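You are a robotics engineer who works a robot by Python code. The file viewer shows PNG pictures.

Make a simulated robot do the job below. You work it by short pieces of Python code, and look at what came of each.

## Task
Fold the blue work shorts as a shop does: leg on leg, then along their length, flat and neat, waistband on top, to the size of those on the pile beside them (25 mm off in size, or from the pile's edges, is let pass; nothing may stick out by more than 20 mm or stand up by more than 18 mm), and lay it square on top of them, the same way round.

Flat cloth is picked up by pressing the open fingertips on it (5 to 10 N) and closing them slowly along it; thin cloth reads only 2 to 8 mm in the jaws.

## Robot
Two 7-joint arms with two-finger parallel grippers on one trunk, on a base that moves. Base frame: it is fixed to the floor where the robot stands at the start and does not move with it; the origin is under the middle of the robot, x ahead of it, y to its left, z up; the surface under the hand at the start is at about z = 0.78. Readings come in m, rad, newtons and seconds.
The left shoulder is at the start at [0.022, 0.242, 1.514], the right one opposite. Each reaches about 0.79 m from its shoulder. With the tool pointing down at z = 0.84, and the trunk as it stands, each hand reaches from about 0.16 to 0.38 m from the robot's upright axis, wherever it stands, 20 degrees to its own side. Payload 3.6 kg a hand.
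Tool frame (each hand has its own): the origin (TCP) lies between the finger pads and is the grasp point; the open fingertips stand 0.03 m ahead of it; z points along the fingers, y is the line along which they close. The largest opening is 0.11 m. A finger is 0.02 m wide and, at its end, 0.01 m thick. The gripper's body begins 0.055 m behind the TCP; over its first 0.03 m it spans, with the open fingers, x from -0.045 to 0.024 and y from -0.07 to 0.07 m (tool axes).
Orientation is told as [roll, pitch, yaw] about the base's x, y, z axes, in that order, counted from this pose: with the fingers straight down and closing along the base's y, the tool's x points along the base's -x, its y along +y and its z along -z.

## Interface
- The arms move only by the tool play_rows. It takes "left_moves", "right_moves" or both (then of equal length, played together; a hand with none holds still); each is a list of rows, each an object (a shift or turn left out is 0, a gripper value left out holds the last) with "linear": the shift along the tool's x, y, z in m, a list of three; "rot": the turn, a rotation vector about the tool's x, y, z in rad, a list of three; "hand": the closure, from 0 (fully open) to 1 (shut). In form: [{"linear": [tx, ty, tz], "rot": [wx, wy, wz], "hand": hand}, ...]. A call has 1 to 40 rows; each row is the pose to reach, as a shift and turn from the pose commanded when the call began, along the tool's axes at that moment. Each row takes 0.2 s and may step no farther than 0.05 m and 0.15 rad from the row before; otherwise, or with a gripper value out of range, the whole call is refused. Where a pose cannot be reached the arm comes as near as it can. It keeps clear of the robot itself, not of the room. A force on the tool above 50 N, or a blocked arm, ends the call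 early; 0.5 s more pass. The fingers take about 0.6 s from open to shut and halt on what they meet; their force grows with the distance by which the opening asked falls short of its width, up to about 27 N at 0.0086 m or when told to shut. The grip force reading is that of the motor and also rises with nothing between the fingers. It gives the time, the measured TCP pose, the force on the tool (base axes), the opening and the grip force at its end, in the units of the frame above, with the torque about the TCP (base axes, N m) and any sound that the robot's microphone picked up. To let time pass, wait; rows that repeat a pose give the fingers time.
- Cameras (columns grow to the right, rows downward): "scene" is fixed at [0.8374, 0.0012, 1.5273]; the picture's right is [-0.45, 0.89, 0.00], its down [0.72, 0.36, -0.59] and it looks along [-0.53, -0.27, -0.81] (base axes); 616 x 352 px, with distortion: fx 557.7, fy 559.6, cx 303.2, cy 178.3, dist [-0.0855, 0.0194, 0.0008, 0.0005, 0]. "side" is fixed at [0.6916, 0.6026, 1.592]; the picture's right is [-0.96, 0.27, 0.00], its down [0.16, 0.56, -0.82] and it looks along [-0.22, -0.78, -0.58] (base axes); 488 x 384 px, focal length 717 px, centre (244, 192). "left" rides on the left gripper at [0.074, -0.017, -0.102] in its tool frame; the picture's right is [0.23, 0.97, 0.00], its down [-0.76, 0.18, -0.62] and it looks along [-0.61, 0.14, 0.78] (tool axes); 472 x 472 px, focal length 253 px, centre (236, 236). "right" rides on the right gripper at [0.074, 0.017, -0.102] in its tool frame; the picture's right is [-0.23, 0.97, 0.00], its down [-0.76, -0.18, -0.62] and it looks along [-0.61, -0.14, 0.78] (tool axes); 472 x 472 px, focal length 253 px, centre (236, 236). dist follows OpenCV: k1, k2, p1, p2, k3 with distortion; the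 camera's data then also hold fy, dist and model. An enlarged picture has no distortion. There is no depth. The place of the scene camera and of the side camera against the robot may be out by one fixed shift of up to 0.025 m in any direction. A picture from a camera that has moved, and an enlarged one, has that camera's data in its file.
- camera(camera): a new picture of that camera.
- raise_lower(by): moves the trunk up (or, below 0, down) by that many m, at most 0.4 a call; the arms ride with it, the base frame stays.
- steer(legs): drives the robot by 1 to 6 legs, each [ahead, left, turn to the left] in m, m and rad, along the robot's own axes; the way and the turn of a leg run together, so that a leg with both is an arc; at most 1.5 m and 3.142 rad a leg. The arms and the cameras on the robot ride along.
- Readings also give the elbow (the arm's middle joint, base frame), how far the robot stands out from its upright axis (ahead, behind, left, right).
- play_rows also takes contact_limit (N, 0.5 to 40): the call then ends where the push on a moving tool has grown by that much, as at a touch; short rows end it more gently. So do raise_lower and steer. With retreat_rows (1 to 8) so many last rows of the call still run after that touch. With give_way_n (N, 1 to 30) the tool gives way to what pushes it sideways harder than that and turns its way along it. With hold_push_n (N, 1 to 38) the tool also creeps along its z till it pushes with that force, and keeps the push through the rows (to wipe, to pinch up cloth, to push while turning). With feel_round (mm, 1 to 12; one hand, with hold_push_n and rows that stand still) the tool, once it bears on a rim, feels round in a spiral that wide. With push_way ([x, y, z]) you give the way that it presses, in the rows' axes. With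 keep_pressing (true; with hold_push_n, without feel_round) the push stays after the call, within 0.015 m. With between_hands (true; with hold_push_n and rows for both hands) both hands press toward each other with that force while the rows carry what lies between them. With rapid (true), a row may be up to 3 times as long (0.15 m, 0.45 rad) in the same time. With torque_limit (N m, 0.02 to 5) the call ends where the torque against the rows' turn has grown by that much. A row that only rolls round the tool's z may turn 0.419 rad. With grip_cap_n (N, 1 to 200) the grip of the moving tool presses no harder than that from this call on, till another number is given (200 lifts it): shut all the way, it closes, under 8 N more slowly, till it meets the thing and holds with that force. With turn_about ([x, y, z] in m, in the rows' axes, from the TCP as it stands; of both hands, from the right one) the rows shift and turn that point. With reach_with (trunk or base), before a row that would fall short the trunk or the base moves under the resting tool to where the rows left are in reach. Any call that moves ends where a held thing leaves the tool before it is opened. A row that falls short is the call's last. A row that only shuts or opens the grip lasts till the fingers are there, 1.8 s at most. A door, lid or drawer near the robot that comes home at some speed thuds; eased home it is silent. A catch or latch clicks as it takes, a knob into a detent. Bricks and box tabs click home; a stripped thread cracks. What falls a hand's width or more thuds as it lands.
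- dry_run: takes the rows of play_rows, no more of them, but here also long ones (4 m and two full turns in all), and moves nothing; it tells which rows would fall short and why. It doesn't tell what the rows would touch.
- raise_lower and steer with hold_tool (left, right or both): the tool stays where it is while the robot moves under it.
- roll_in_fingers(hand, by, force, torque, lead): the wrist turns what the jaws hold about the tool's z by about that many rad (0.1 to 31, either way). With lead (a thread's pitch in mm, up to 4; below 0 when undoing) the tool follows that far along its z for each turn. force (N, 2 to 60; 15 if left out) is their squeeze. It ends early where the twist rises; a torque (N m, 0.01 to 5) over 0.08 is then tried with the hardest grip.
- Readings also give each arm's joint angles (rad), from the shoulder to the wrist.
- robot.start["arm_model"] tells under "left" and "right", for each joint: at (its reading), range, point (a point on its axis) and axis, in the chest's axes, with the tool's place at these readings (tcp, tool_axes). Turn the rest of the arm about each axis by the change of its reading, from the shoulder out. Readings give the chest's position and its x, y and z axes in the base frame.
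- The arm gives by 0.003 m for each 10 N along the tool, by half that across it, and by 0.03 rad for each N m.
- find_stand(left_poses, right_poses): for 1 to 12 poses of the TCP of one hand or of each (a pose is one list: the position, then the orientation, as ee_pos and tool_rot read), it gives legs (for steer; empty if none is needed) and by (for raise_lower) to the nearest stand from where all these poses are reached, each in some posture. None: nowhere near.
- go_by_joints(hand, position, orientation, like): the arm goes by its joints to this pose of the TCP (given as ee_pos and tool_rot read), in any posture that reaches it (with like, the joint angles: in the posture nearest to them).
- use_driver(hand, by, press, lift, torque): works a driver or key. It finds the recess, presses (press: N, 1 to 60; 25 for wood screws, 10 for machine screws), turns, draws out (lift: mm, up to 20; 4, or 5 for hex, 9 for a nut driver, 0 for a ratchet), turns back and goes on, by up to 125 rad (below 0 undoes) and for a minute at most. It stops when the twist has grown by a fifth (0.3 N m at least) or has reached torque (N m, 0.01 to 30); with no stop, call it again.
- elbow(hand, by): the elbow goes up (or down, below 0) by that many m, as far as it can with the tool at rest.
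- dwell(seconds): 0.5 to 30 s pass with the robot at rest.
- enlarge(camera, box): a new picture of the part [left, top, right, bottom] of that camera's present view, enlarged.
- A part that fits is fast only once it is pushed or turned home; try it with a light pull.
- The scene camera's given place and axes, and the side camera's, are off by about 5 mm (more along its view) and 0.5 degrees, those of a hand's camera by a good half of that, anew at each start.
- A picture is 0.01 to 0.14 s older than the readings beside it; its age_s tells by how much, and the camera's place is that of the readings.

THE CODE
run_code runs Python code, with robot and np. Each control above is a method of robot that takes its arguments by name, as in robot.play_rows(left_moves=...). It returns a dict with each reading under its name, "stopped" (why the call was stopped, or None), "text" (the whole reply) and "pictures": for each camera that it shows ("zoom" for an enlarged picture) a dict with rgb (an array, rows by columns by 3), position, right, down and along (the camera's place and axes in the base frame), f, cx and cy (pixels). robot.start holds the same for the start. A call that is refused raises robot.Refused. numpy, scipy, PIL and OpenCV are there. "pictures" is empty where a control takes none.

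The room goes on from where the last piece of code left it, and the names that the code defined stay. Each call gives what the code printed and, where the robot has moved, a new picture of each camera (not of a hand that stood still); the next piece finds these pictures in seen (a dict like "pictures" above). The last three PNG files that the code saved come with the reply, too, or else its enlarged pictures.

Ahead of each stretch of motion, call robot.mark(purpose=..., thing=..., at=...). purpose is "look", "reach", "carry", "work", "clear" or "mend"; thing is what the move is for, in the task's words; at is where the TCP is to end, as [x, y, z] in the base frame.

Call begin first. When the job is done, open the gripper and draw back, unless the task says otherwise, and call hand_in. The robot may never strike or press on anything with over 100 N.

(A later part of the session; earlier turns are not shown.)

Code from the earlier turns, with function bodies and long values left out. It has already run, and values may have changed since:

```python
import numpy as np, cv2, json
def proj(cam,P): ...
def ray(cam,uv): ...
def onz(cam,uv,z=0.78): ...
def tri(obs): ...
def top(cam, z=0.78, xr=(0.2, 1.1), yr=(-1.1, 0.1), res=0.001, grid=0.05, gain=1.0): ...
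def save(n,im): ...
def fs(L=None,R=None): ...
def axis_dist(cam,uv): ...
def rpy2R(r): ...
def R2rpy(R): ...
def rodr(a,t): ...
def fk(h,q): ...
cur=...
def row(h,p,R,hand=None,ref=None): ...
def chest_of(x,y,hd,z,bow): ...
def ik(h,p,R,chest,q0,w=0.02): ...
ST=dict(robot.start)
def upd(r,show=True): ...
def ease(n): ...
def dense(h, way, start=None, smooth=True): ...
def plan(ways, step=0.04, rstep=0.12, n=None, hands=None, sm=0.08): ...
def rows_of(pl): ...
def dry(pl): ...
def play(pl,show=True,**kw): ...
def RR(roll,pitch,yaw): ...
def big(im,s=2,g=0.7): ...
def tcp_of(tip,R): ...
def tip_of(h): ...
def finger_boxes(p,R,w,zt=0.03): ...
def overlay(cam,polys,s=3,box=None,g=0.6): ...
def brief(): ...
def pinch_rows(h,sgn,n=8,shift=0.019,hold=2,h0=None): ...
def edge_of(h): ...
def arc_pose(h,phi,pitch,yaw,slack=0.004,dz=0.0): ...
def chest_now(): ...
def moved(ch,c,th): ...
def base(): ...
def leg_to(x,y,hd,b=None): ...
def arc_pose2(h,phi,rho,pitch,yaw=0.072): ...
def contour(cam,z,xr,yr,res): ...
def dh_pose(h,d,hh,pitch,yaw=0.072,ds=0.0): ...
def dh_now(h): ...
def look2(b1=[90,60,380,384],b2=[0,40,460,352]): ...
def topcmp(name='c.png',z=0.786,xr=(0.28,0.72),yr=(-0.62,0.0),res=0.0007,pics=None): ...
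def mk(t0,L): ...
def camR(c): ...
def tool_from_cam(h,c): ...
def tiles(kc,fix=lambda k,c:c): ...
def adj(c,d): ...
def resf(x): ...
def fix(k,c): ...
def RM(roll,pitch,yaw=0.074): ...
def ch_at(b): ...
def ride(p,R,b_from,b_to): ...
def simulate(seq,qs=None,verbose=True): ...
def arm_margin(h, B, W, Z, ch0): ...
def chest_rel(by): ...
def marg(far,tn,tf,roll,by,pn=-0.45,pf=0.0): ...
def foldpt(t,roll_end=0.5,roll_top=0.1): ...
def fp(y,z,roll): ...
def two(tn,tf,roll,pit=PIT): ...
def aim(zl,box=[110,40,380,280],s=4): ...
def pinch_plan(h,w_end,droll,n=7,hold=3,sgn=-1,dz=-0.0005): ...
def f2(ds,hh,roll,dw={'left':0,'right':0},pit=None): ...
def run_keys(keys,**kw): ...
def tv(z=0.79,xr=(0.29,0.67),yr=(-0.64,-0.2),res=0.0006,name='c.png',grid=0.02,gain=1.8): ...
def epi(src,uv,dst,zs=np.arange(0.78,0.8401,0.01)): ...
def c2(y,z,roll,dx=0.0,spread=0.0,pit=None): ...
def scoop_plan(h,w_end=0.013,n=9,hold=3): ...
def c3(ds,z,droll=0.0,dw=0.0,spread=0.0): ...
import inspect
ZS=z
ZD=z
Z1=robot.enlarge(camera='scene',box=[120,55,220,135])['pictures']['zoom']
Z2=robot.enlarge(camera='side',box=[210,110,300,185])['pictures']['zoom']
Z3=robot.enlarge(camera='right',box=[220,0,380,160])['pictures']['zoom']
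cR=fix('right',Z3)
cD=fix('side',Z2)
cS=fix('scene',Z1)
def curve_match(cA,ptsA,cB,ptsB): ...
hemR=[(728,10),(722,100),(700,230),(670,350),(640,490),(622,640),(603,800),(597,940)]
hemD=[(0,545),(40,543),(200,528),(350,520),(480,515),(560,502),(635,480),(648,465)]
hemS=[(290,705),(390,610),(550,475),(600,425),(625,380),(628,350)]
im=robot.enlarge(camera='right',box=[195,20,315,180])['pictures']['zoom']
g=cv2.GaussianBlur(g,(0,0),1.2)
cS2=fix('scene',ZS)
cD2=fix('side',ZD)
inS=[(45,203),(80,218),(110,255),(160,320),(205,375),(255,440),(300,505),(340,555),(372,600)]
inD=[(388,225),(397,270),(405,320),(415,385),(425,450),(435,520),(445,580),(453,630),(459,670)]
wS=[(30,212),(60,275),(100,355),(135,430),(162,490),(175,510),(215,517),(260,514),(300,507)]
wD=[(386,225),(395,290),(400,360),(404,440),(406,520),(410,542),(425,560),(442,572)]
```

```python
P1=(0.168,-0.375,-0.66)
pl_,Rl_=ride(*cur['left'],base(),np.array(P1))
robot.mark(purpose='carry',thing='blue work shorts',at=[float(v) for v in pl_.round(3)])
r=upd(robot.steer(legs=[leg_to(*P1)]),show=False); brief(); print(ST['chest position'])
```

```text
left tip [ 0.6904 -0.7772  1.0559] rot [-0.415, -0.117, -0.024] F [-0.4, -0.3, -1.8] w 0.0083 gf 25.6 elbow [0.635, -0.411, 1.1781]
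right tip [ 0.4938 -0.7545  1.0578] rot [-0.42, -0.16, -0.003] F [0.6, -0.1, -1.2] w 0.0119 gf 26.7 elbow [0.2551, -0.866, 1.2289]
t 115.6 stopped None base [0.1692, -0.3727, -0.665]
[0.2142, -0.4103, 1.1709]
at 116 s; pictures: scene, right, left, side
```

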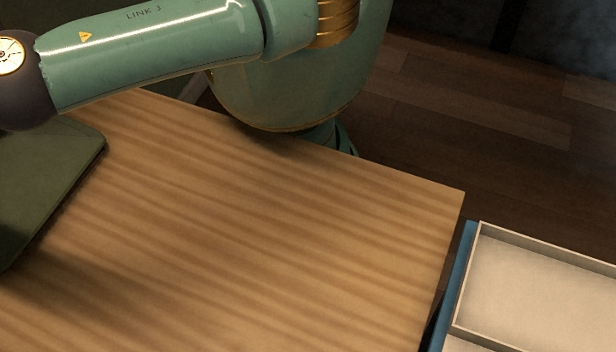

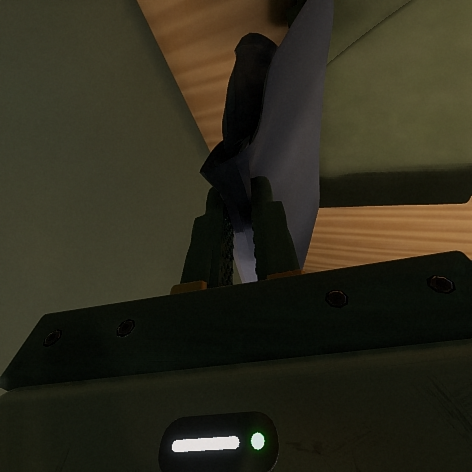

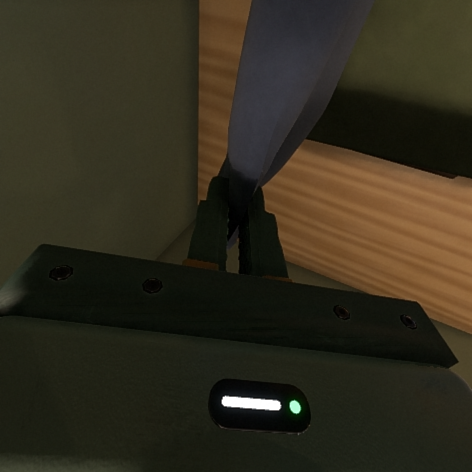

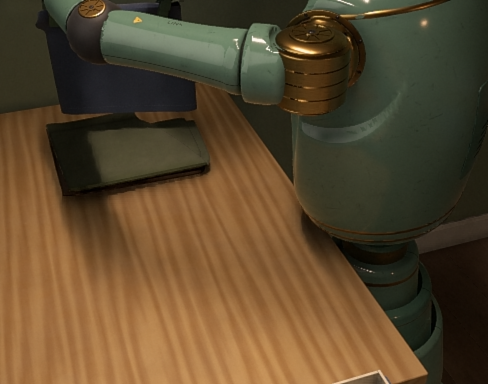

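```python
DW=0.093
keys=[c3(0.475,1.04,-0.10,DW),c3(0.478,1.022,-0.12,DW),c3(0.432,1.005,-0.12,DW),c3(0.387,0.985,-0.14,DW),c3(0.345,0.945,-0.16,DW)]
pl=run_keys(keys,n=22,sm=0.05)
print(dry(pl))
def sw(p): return np.array([0.065*p[0]-0.998*p[1],0.998*p[0]+0.065*p[1],p[2]])
for (p,R,_),(q,Q,_) in zip(pl['left'],pl['right']):
    print(sw(p+0.03*R[:,2]).round(3),sw(q+0.03*Q[:,2]).round(3))
b=np.r_[base(),-0.345]
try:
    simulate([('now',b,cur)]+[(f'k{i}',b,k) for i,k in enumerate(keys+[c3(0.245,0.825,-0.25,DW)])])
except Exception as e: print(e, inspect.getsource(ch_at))
```

```text
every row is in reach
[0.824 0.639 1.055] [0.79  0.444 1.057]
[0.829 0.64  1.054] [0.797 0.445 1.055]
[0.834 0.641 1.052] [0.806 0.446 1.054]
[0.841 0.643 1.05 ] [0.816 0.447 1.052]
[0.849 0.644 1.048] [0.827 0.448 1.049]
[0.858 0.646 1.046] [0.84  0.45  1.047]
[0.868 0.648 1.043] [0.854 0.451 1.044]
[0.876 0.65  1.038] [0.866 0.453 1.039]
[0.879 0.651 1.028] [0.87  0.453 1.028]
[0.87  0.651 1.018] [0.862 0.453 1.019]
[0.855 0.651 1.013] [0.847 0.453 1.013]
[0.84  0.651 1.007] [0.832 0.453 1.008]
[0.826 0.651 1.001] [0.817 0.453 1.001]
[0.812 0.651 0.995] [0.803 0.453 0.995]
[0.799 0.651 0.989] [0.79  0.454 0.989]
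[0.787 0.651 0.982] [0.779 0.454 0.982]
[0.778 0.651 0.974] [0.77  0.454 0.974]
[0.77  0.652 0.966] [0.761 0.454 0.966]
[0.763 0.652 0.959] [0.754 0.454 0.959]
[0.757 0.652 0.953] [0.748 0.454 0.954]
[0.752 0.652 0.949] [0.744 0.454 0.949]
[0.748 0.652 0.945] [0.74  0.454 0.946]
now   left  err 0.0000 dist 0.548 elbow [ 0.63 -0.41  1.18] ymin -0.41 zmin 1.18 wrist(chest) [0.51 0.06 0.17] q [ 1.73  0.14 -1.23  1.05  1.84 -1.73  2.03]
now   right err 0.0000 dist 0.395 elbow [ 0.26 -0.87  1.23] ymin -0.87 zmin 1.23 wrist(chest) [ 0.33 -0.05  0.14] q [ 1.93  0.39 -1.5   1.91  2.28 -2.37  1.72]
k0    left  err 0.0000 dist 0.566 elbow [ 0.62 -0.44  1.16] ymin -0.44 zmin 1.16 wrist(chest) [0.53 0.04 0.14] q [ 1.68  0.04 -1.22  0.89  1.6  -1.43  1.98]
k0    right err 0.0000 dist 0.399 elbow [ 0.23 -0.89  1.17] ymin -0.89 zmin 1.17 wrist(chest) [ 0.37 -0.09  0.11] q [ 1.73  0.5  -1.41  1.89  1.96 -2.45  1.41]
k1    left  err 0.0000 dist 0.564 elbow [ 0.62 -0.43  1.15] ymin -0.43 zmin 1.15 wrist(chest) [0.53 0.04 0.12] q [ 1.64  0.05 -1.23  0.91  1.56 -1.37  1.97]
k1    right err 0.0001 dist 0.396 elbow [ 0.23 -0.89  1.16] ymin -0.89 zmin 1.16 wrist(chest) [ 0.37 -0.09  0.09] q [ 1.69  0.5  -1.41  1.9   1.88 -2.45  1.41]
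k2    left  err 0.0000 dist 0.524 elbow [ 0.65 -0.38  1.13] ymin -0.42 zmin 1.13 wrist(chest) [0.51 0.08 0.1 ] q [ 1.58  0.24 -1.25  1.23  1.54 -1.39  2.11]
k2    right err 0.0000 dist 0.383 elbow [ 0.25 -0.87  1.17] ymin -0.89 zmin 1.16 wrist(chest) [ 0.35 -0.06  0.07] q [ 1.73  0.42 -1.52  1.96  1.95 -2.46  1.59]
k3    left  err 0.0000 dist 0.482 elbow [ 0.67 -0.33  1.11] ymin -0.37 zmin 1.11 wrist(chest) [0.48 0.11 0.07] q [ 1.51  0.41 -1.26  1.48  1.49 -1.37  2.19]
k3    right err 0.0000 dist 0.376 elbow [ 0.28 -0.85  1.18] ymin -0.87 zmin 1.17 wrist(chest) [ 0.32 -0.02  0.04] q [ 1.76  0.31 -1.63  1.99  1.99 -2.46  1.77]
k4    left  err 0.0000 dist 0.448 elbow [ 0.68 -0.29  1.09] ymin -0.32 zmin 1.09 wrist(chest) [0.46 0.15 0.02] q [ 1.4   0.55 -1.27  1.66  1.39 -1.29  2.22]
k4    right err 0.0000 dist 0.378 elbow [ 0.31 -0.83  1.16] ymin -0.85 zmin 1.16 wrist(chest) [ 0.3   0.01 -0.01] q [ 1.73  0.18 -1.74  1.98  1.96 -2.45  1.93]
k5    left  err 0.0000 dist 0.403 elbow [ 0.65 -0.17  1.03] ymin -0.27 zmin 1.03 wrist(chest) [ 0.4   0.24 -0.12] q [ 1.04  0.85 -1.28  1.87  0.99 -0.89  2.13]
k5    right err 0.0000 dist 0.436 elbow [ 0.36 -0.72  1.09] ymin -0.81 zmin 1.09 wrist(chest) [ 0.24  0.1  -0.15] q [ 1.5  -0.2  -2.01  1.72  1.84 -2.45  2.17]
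at 117 s; pictures: scene, side
```

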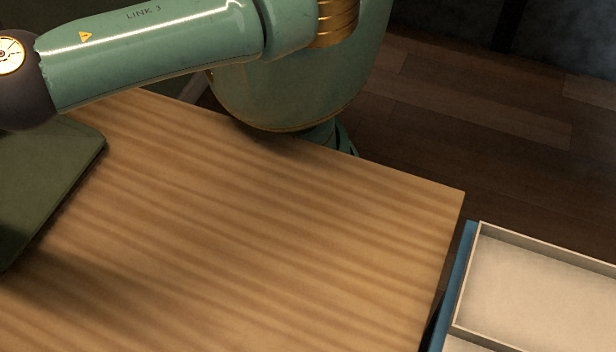

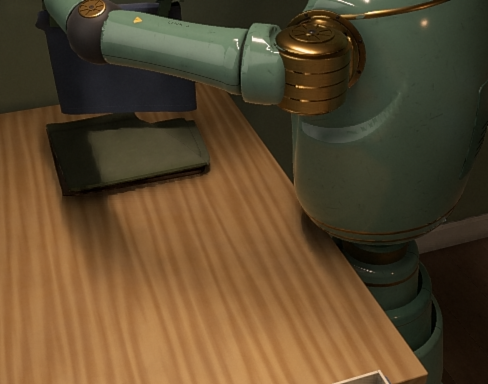

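```python
keys=[c3(0.475,1.04,-0.10,DW),c3(0.478,1.022,-0.12,DW),c3(0.432,1.005,-0.12,DW),c3(0.387,0.985,-0.14,DW),c3(0.362,0.962,-0.15,DW)]
pl=run_keys(keys,n=20,sm=0.05)
robot.mark(purpose='carry',thing='blue work shorts',at=[float(v) for v in c3(0.245,0.825,-0.25,DW)['left'][0].round(3)])
play(pl,show=False); brief()
z=robot.enlarge(camera='side',box=[20,40,240,210])['pictures']['zoom']; save('a.png',big(z['rgb'],2.4,0.5))
for k in ['left','right']:
    c=robot.camera(camera=k)['pictures'][k]; save(k+'_now.png',big(c['rgb'],2,0.5))
```

```text
left tip [ 0.6995 -0.7212  0.9623] rot [-0.647, -0.106, 0.131] F [0.0, -1.2, -1.5] w 0.0083 gf 24.9 elbow [0.673, -0.3051, 1.0951]
right tip [ 0.5025 -0.7263  0.9627] rot [-0.661, -0.145, 0.168] F [0.5, -0.4, -1.0] w 0.0119 gf 26.5 elbow [0.2992, -0.8369, 1.172]
t 121.6 stopped None base [0.1691, -0.3725, -0.665]
at 122 s; pictures: scene, right, left, side, a.png, left_now.png, right_now.png
```

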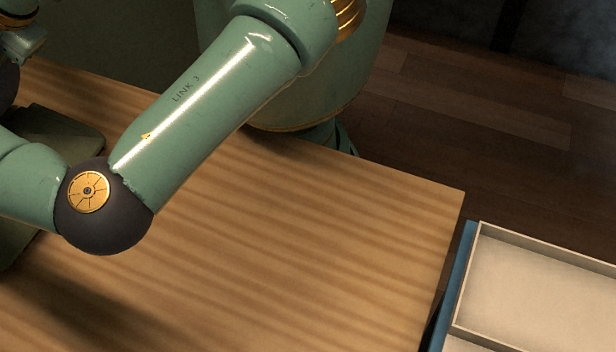

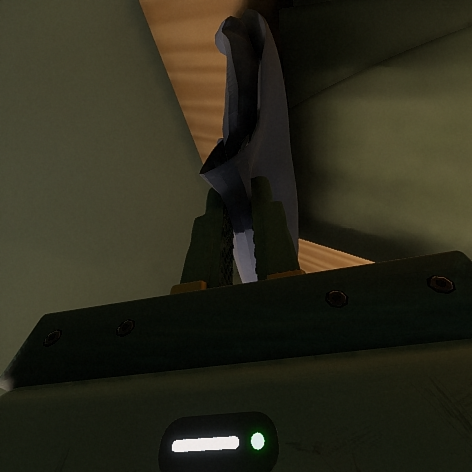

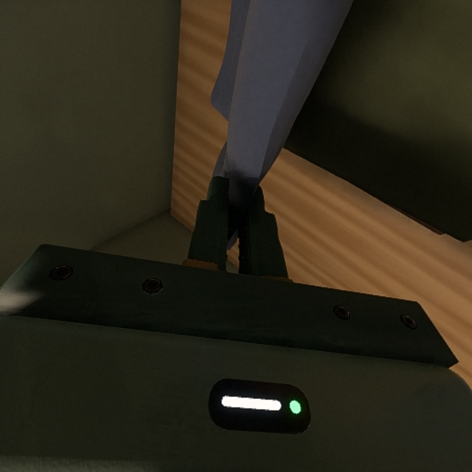

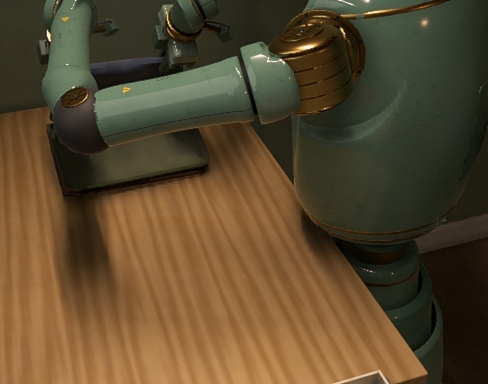

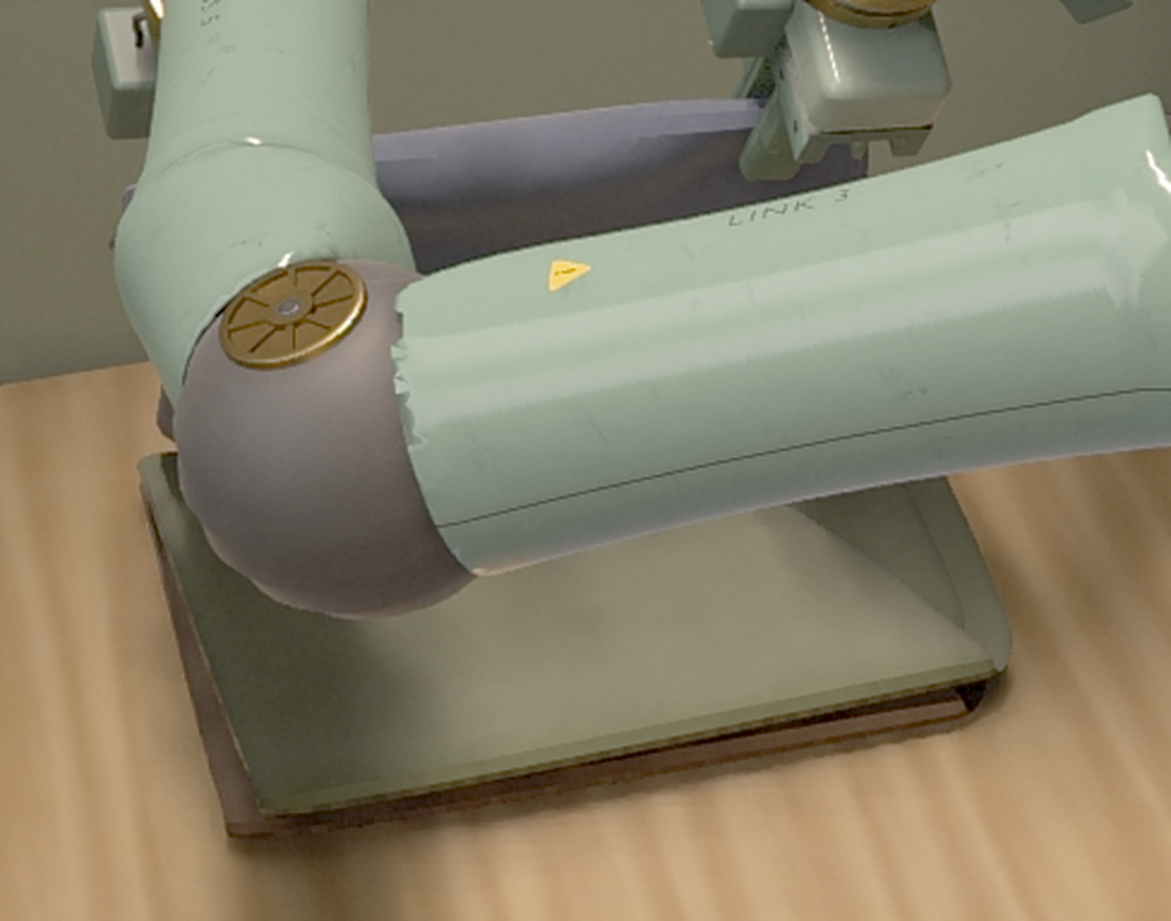

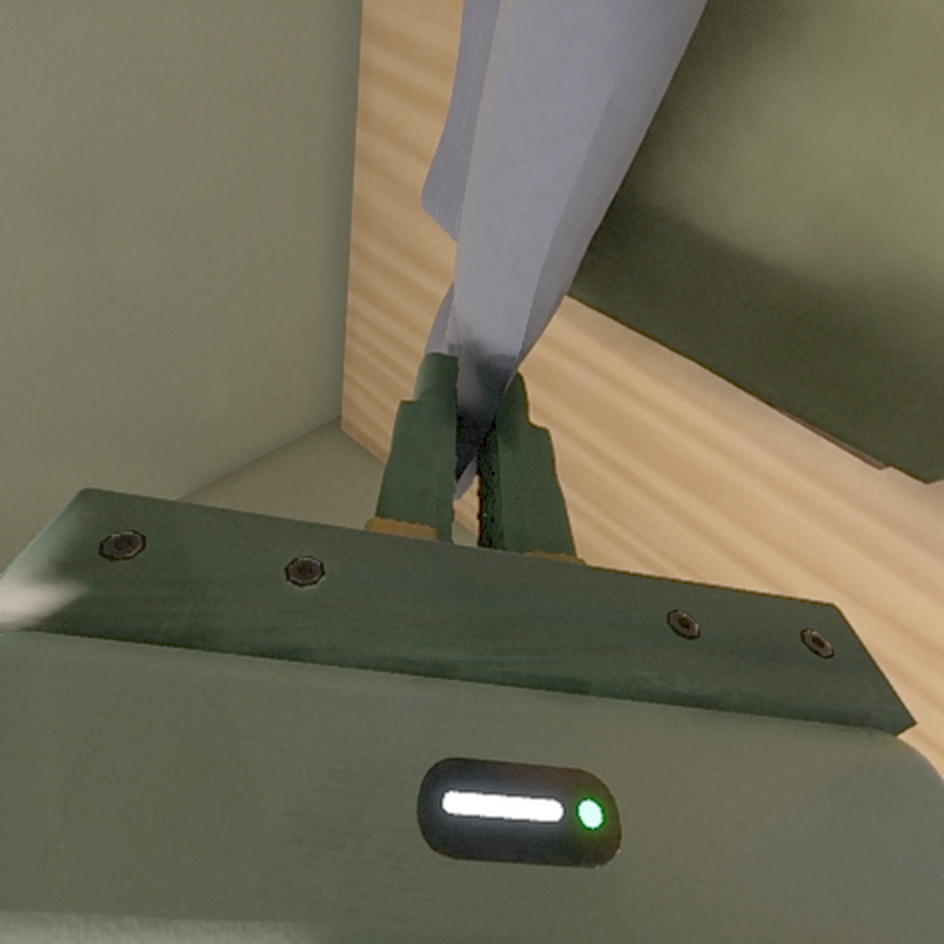

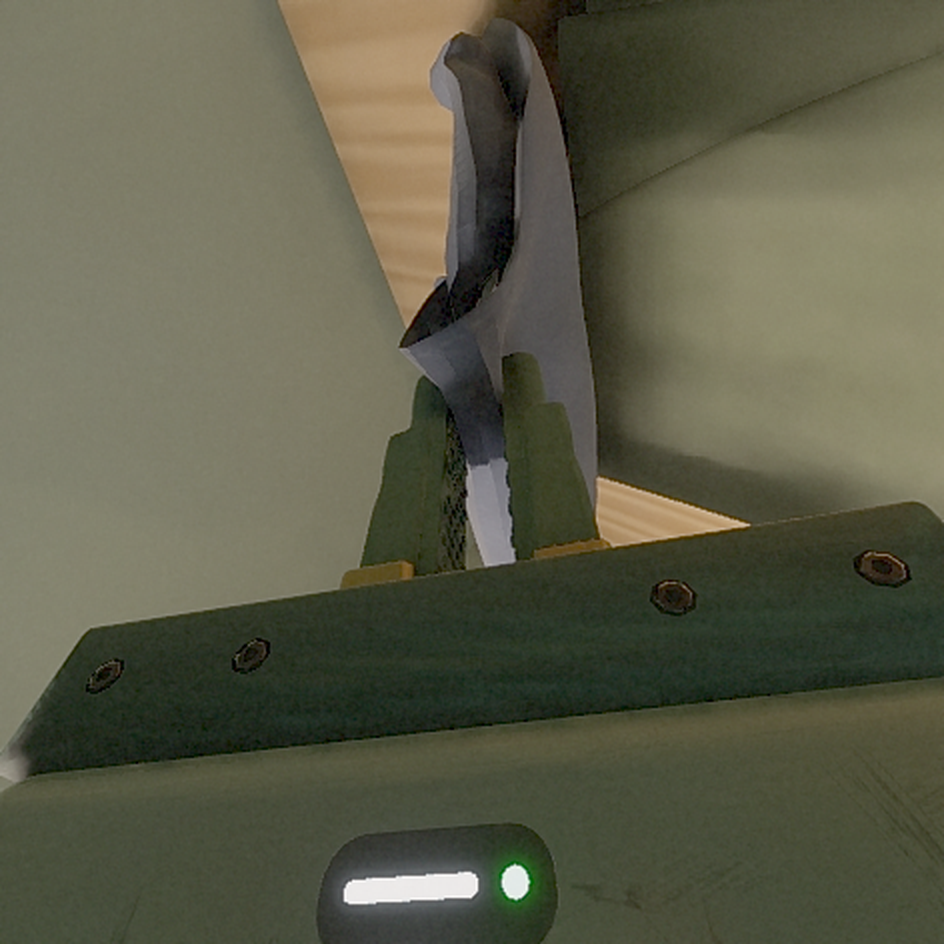

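```python
cL=fix('left',robot.camera(camera='left')['pictures']['left']); cRr=fix('right',robot.camera(camera='right')['pictures']['right'])
for uv in [(422,200),(436,150),(455,80),(463,0),(458,240)]:
    print('band',uv,[sw(onz(cL,np.array(uv)/2,z)).round(3).tolist() for z in(0.815,0.83,0.85,0.87)])
for uv in [(500,18),(460,35),(430,75),(445,108),(440,280),(535,45),(562,20)]:
    print('near',uv,[sw(onz(cRr,np.array(uv)/2,z)).round(3).tolist() for z in(0.785,0.80,0.82)])
Z2=robot.enlarge(camera='side',box=[20,90,100,150])['pictures']['zoom']; save('a.png',big(Z2['rgb'],2,0.5))
Z3=robot.enlarge(camera='right',box=[170,0,330,160])['pictures']['zoom']; save('b.png',big(Z3['rgb'],2,0.42))
Z4=robot.enlarge(camera='left',box=[170,0,340,170])['pictures']['zoom']; save('c.png',big(Z4['rgb'],2,0.5))
```

```text
band (422, 200) [[0.913, 0.67, 0.815], [0.9, 0.664, 0.83], [0.883, 0.655, 0.85], [0.867, 0.646, 0.87]]
band (436, 150) [[0.908, 0.642, 0.815], [0.895, 0.637, 0.83], [0.879, 0.631, 0.85], [0.863, 0.624, 0.87]]
band (455, 80) [[0.902, 0.609, 0.815], [0.89, 0.606, 0.83], [0.874, 0.602, 0.85], [0.858, 0.598, 0.87]]
band (463, 0) [[0.905, 0.579, 0.815], [0.893, 0.578, 0.83], [0.877, 0.576, 0.85], [0.861, 0.575, 0.87]]
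band (458, 240) [[0.881, 0.681, 0.815], [0.871, 0.674, 0.83], [0.856, 0.664, 0.85], [0.842, 0.655, 0.87]]
near (500, 18) [[0.853, 0.399, 0.785], [0.843, 0.396, 0.8], [0.829, 0.393, 0.82]]
near (460, 35) [[0.878, 0.402, 0.785], [0.866, 0.4, 0.8], [0.851, 0.396, 0.82]]
near (430, 75) [[0.904, 0.417, 0.785], [0.891, 0.413, 0.8], [0.873, 0.409, 0.82]]
near (445, 108) [[0.899, 0.432, 0.785], [0.886, 0.428, 0.8], [0.868, 0.422, 0.82]]
near (440, 280) [[0.943, 0.544, 0.785], [0.927, 0.533, 0.8], [0.907, 0.519, 0.82]]
near (535, 45) [[0.836, 0.411, 0.785], [0.827, 0.408, 0.8], [0.814, 0.403, 0.82]]
near (562, 20) [[0.821, 0.403, 0.785], [0.812, 0.401, 0.8], [0.801, 0.397, 0.82]]
at 122 s; pictures: a.png, b.png, c.png
```

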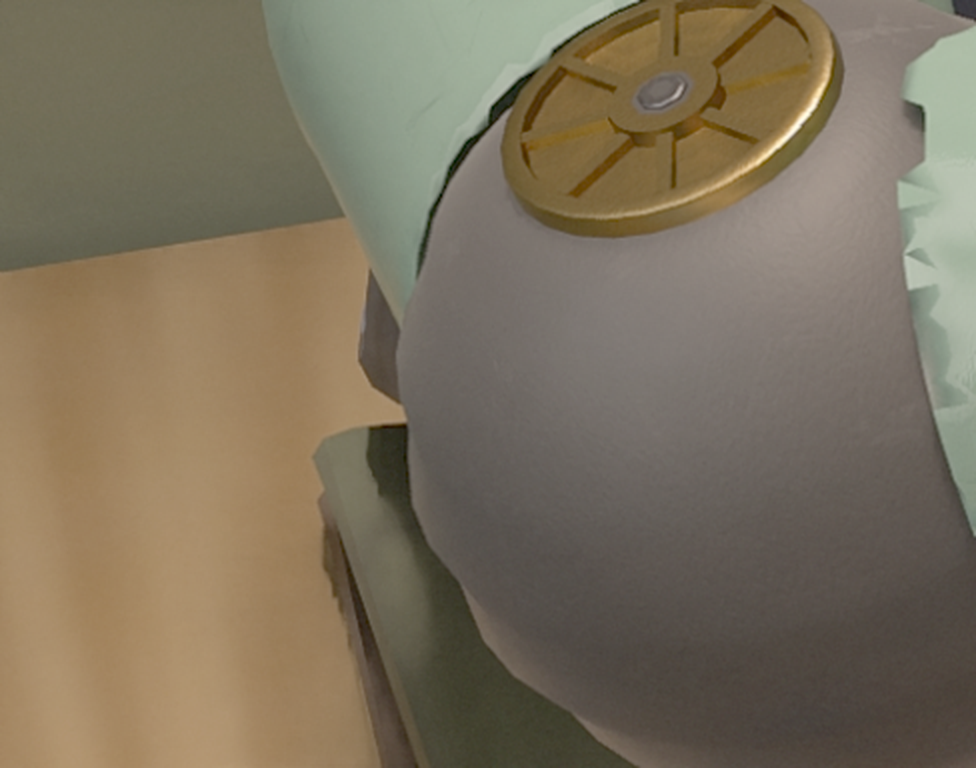

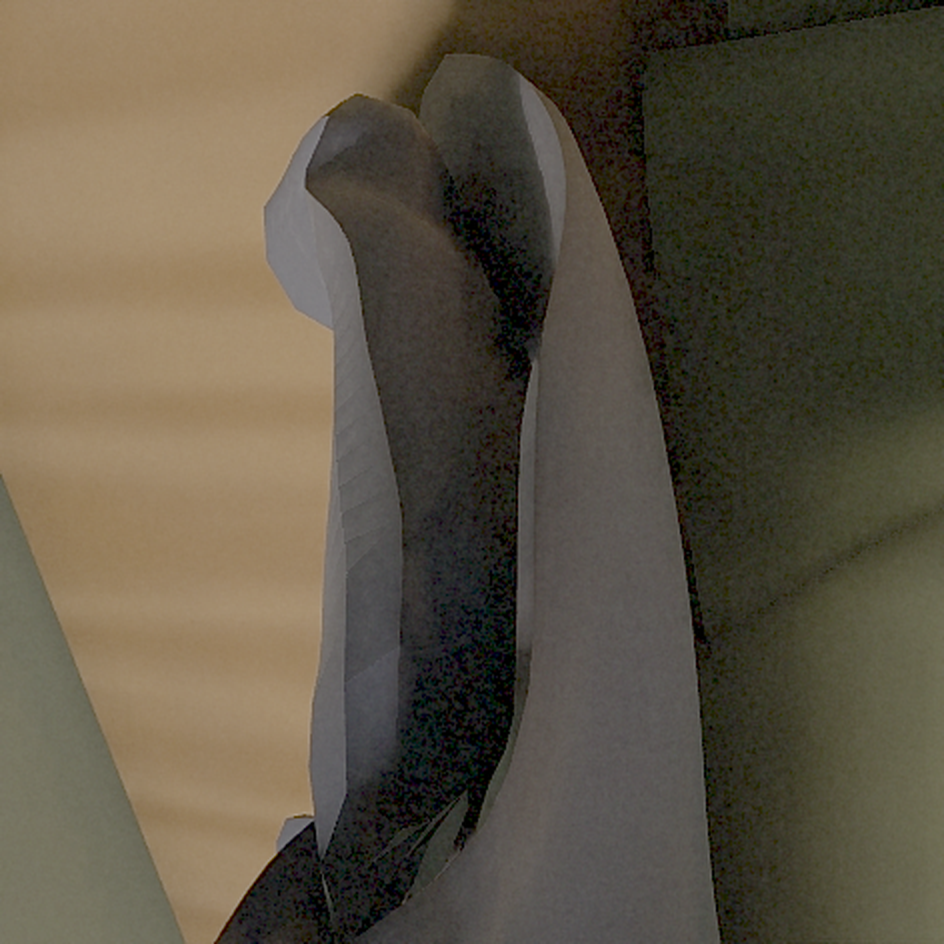

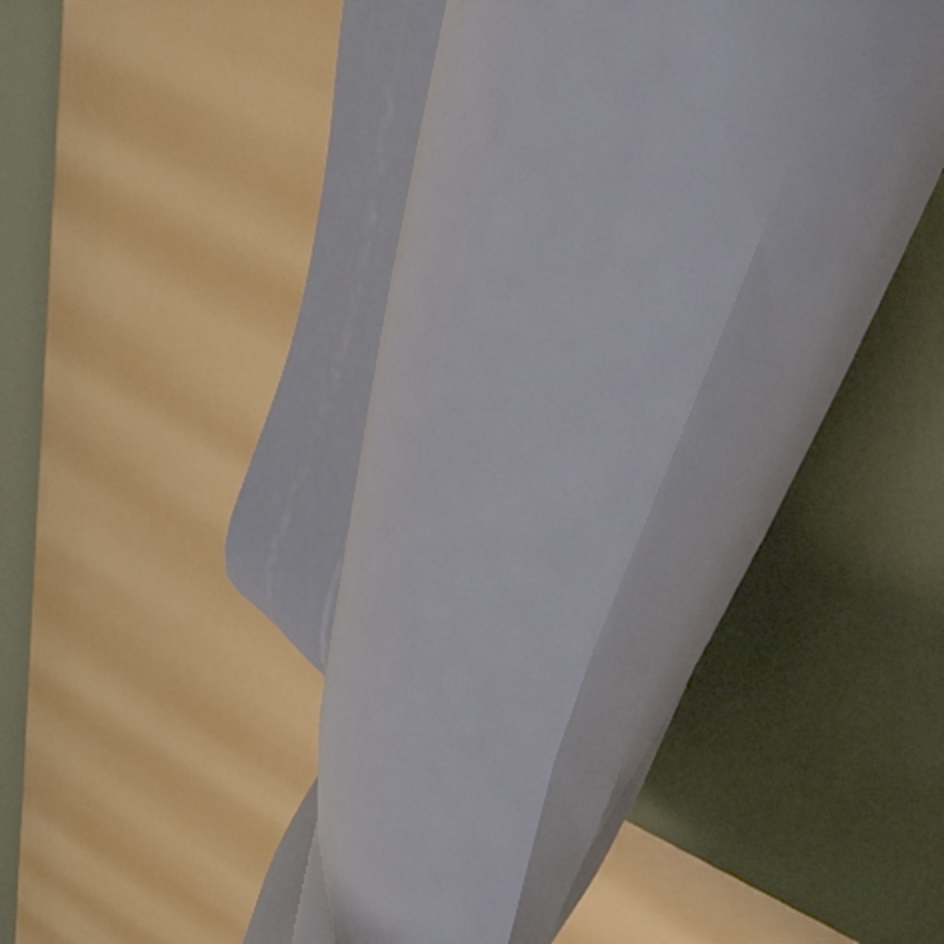

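```python
cD=fix('side',Z2); cL4=fix('left',Z4)
curve_match(cD,[(370,272),(362,320),(359,355),(374,384),(402,403)],cL4,[(345,0),(325,200),(295,340),(245,470),(226,550),(235,590),(280,628),(325,672)])
for uv in [(359,355),(374,384),(402,403)]:
    print(uv,[sw(onz(cD,np.array(uv)/2,z)).round(3).tolist() for z in(0.81,0.82,0.83,0.84)])
print('pile corner',[sw(onz(cD,np.array((314,458))/2,z)).round(3).tolist() for z in(0.80,0.81)])
```

```text
(370, 272) [ 0.734 -0.863  0.818] 0.0023 [235. 590.]
(362, 320) [ 0.739 -0.871  0.805] 0.0005 [235. 590.]
(359, 355) [ 0.741 -0.863  0.803] 0.0 [265. 615.]
(374, 384) [ 0.74  -0.897  0.778] 0.0 [231. 530.]
(402, 403) [ 0.736 -0.903  0.77 ] 0.0 [239. 497.]
(359, 355) [[0.897, 0.684, 0.81], [0.878, 0.684, 0.82], [0.86, 0.685, 0.83], [0.842, 0.686, 0.84]]
(374, 384) [[0.885, 0.682, 0.81], [0.867, 0.683, 0.82], [0.849, 0.684, 0.83], [0.831, 0.684, 0.84]]
(402, 403) [[0.877, 0.678, 0.81], [0.859, 0.679, 0.82], [0.841, 0.68, 0.83], [0.822, 0.681, 0.84]]
pile corner [[0.88, 0.695, 0.8], [0.862, 0.695, 0.81]]
at 122 s; pictures: none, as the robot has not moved
```

```python
def cs(s,h,droll,dw=DW): return c3(s-0.4027,0.81+h,droll,dw)
keys=[cs(0.733,0.149,-0.15),cs(0.705,0.112,-0.17),cs(0.688,0.082,-0.2)]
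pl=run_keys(keys,n=11,sm=0.06); print(dry(pl))
play(pl,show=False); brief()
for k in ['left','right']:
    c=robot.camera(camera=k)['pictures'][k]; save(k+'_now.png',big(c['rgb'],2,0.5))
z=robot.enlarge(camera='side',box=[20,60,240,220])['pictures']['zoom']; save('a.png',big(z['rgb'],2.4,0.5))
```

```text
every row is in reach
left tip [ 0.6957 -0.6452  0.8922] rot [-0.708, -0.094, 0.133] F [-0.9, -1.4, -1.2] w 0.0083 gf 25.0 elbow [0.669, -0.216, 1.0521]
right tip [ 0.4974 -0.649   0.8931] rot [-0.709, -0.141, 0.176] F [1.7, -0.2, -0.8] w 0.0119 gf 27.0 elbow [0.35, -0.771, 1.1421]
t 124.5 stopped None base [0.1691, -0.3725, -0.665]
at 125 s; pictures: scene, right, left, side, left_now.png, right_now.png, a.png
```

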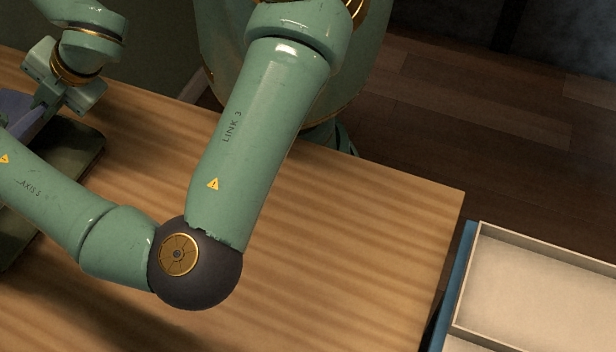

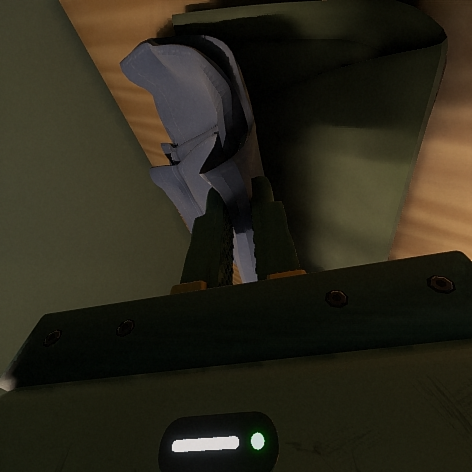

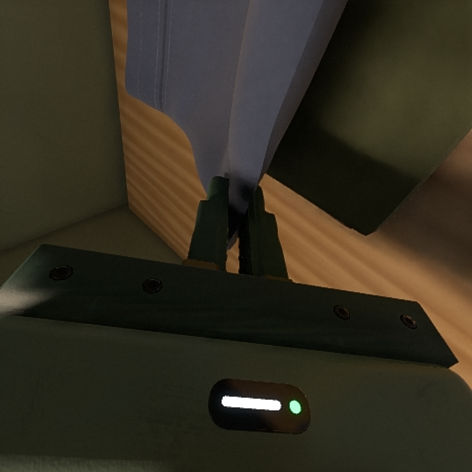

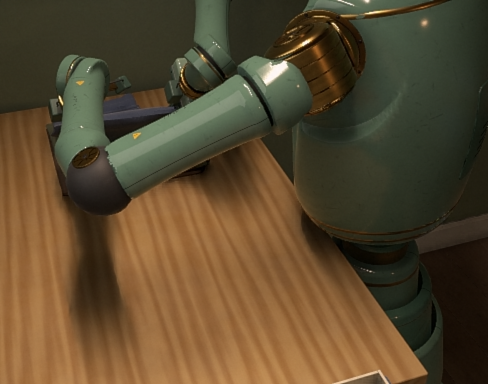

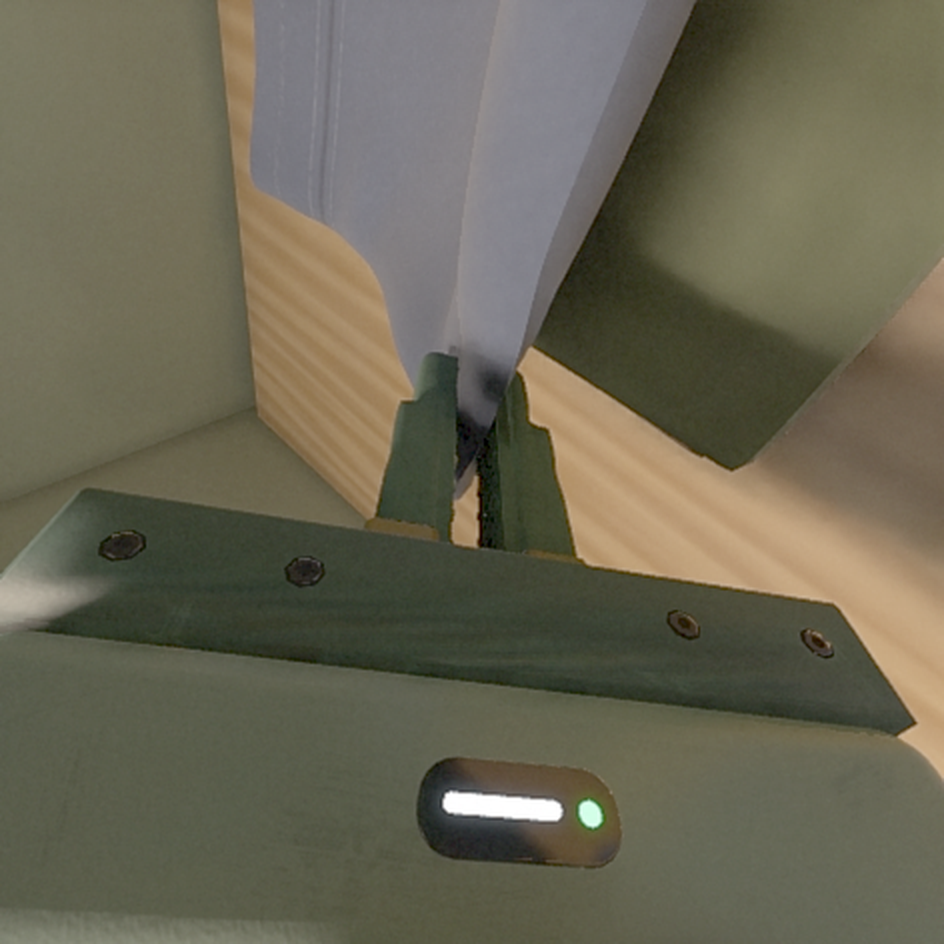

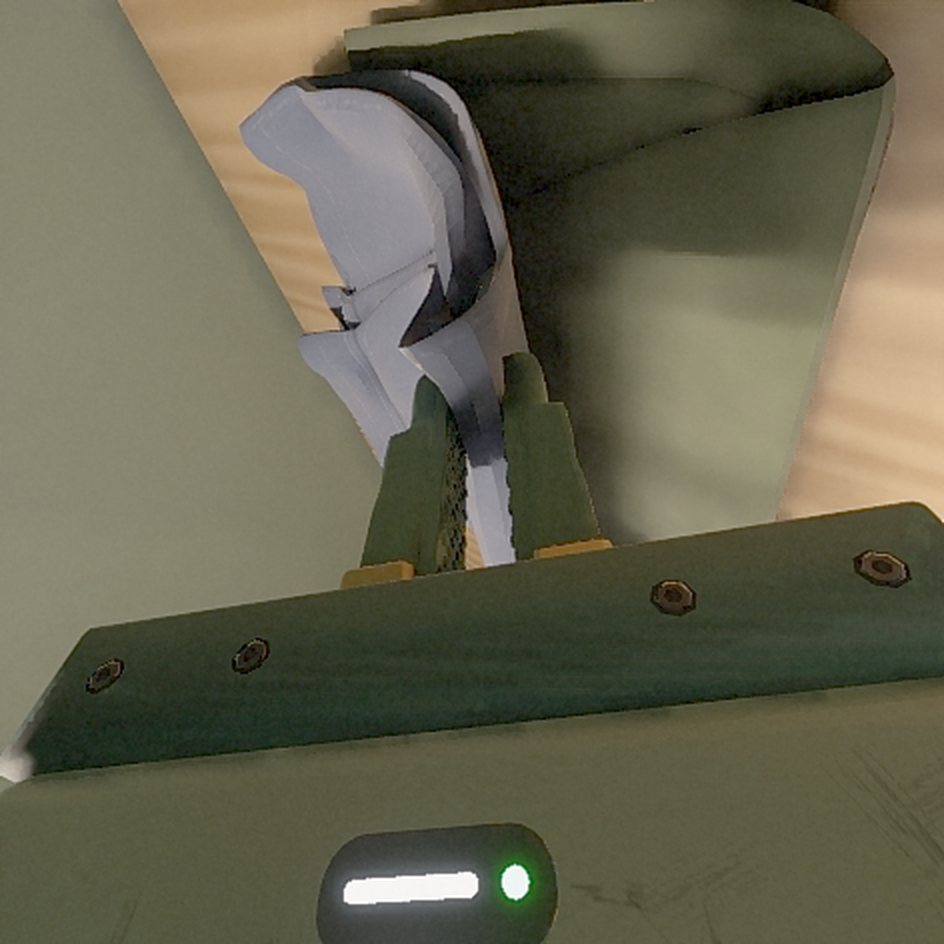

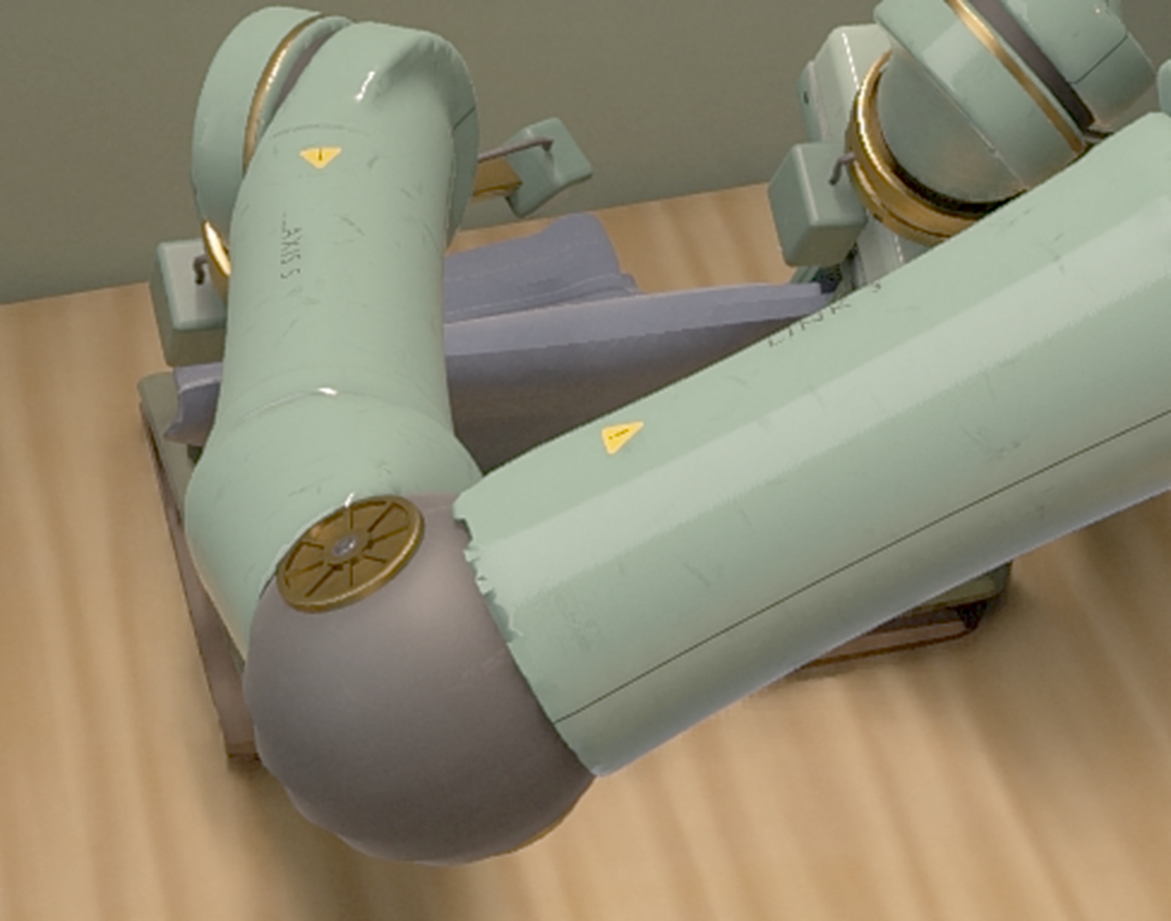

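```python
cL=fix('left',robot.camera(camera='left')['pictures']['left']); cRr=fix('right',robot.camera(camera='right')['pictures']['right'])
for uv in [(252,183),(255,80),(253,0),(325,225),(335,0),(375,270)]:
    print('band',uv,[sw(onz(cL,np.array(uv)/2,z)).round(3).tolist() for z in(0.815,0.825,0.835)])
for uv in [(240,125),(300,78),(410,70),(305,185),(345,280),(322,288),(300,338),(345,330),(380,460),(345,30),(345,70)]:
    print('near',uv,[sw(onz(cRr,np.array(uv)/2,z)).round(3).tolist() for z in(0.80,0.815,0.83,0.845)])
Z3=robot.enlarge(camera='right',box=[100,10,290,200])['pictures']['zoom']; save('b.png',big(Z3['rgb'],2.2,0.5))
Z2=robot.enlarge(camera='side',box=[90,80,170,130])['pictures']['zoom']; save('a.png',big(Z2['rgb'],2,0.5))
Z1=robot.enlarge(camera='scene',box=[0,70,120,170])['pictures']['zoom']; save('c.png',big(Z1['rgb'],2,0.5))
```

```text
band (252, 183) [[0.926, 0.685, 0.815], [0.909, 0.678, 0.825], [0.892, 0.672, 0.835]]
band (255, 80) [[0.916, 0.632, 0.815], [0.899, 0.628, 0.825], [0.882, 0.624, 0.835]]
band (253, 0) [[0.913, 0.6, 0.815], [0.896, 0.598, 0.825], [0.88, 0.596, 0.835]]
band (325, 225) [[0.856, 0.681, 0.815], [0.843, 0.675, 0.825], [0.829, 0.668, 0.835]]
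band (335, 0) [[0.852, 0.588, 0.815], [0.839, 0.587, 0.825], [0.826, 0.586, 0.835]]
band (375, 270) [[0.814, 0.687, 0.815], [0.803, 0.68, 0.825], [0.792, 0.673, 0.835]]
near (240, 125) [[0.91, 0.412, 0.8], [0.882, 0.407, 0.815], [0.855, 0.402, 0.83], [0.827, 0.398, 0.845]]
near (300, 78) [[0.839, 0.395, 0.8], [0.818, 0.391, 0.815], [0.796, 0.388, 0.83], [0.775, 0.385, 0.845]]
near (410, 70) [[0.769, 0.397, 0.8], [0.753, 0.393, 0.815], [0.738, 0.39, 0.83], [0.723, 0.386, 0.845]]
near (305, 185) [[0.873, 0.442, 0.8], [0.849, 0.435, 0.815], [0.824, 0.427, 0.83], [0.8, 0.42, 0.845]]
near (345, 280) [[0.876, 0.501, 0.8], [0.851, 0.488, 0.815], [0.826, 0.476, 0.83], [0.802, 0.463, 0.845]]
near (322, 288) [[0.908, 0.512, 0.8], [0.881, 0.498, 0.815], [0.853, 0.485, 0.83], [0.826, 0.471, 0.845]]
near (300, 338) [[0.984, 0.572, 0.8], [0.95, 0.554, 0.815], [0.916, 0.535, 0.83], [0.881, 0.516, 0.845]]
near (345, 330) [[0.905, 0.546, 0.8], [0.878, 0.53, 0.815], [0.851, 0.513, 0.83], [0.823, 0.497, 0.845]]
near (380, 460) [[0.962, 0.723, 0.8], [0.929, 0.691, 0.815], [0.897, 0.659, 0.83], [0.865, 0.627, 0.845]]
near (345, 30) [[0.798, 0.382, 0.8], [0.78, 0.38, 0.815], [0.762, 0.377, 0.83], [0.744, 0.375, 0.845]]
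near (345, 70) [[0.806, 0.394, 0.8], [0.788, 0.391, 0.815], [0.769, 0.388, 0.83], [0.75, 0.384, 0.845]]
at 125 s; pictures: b.png, a.png, c.png
```

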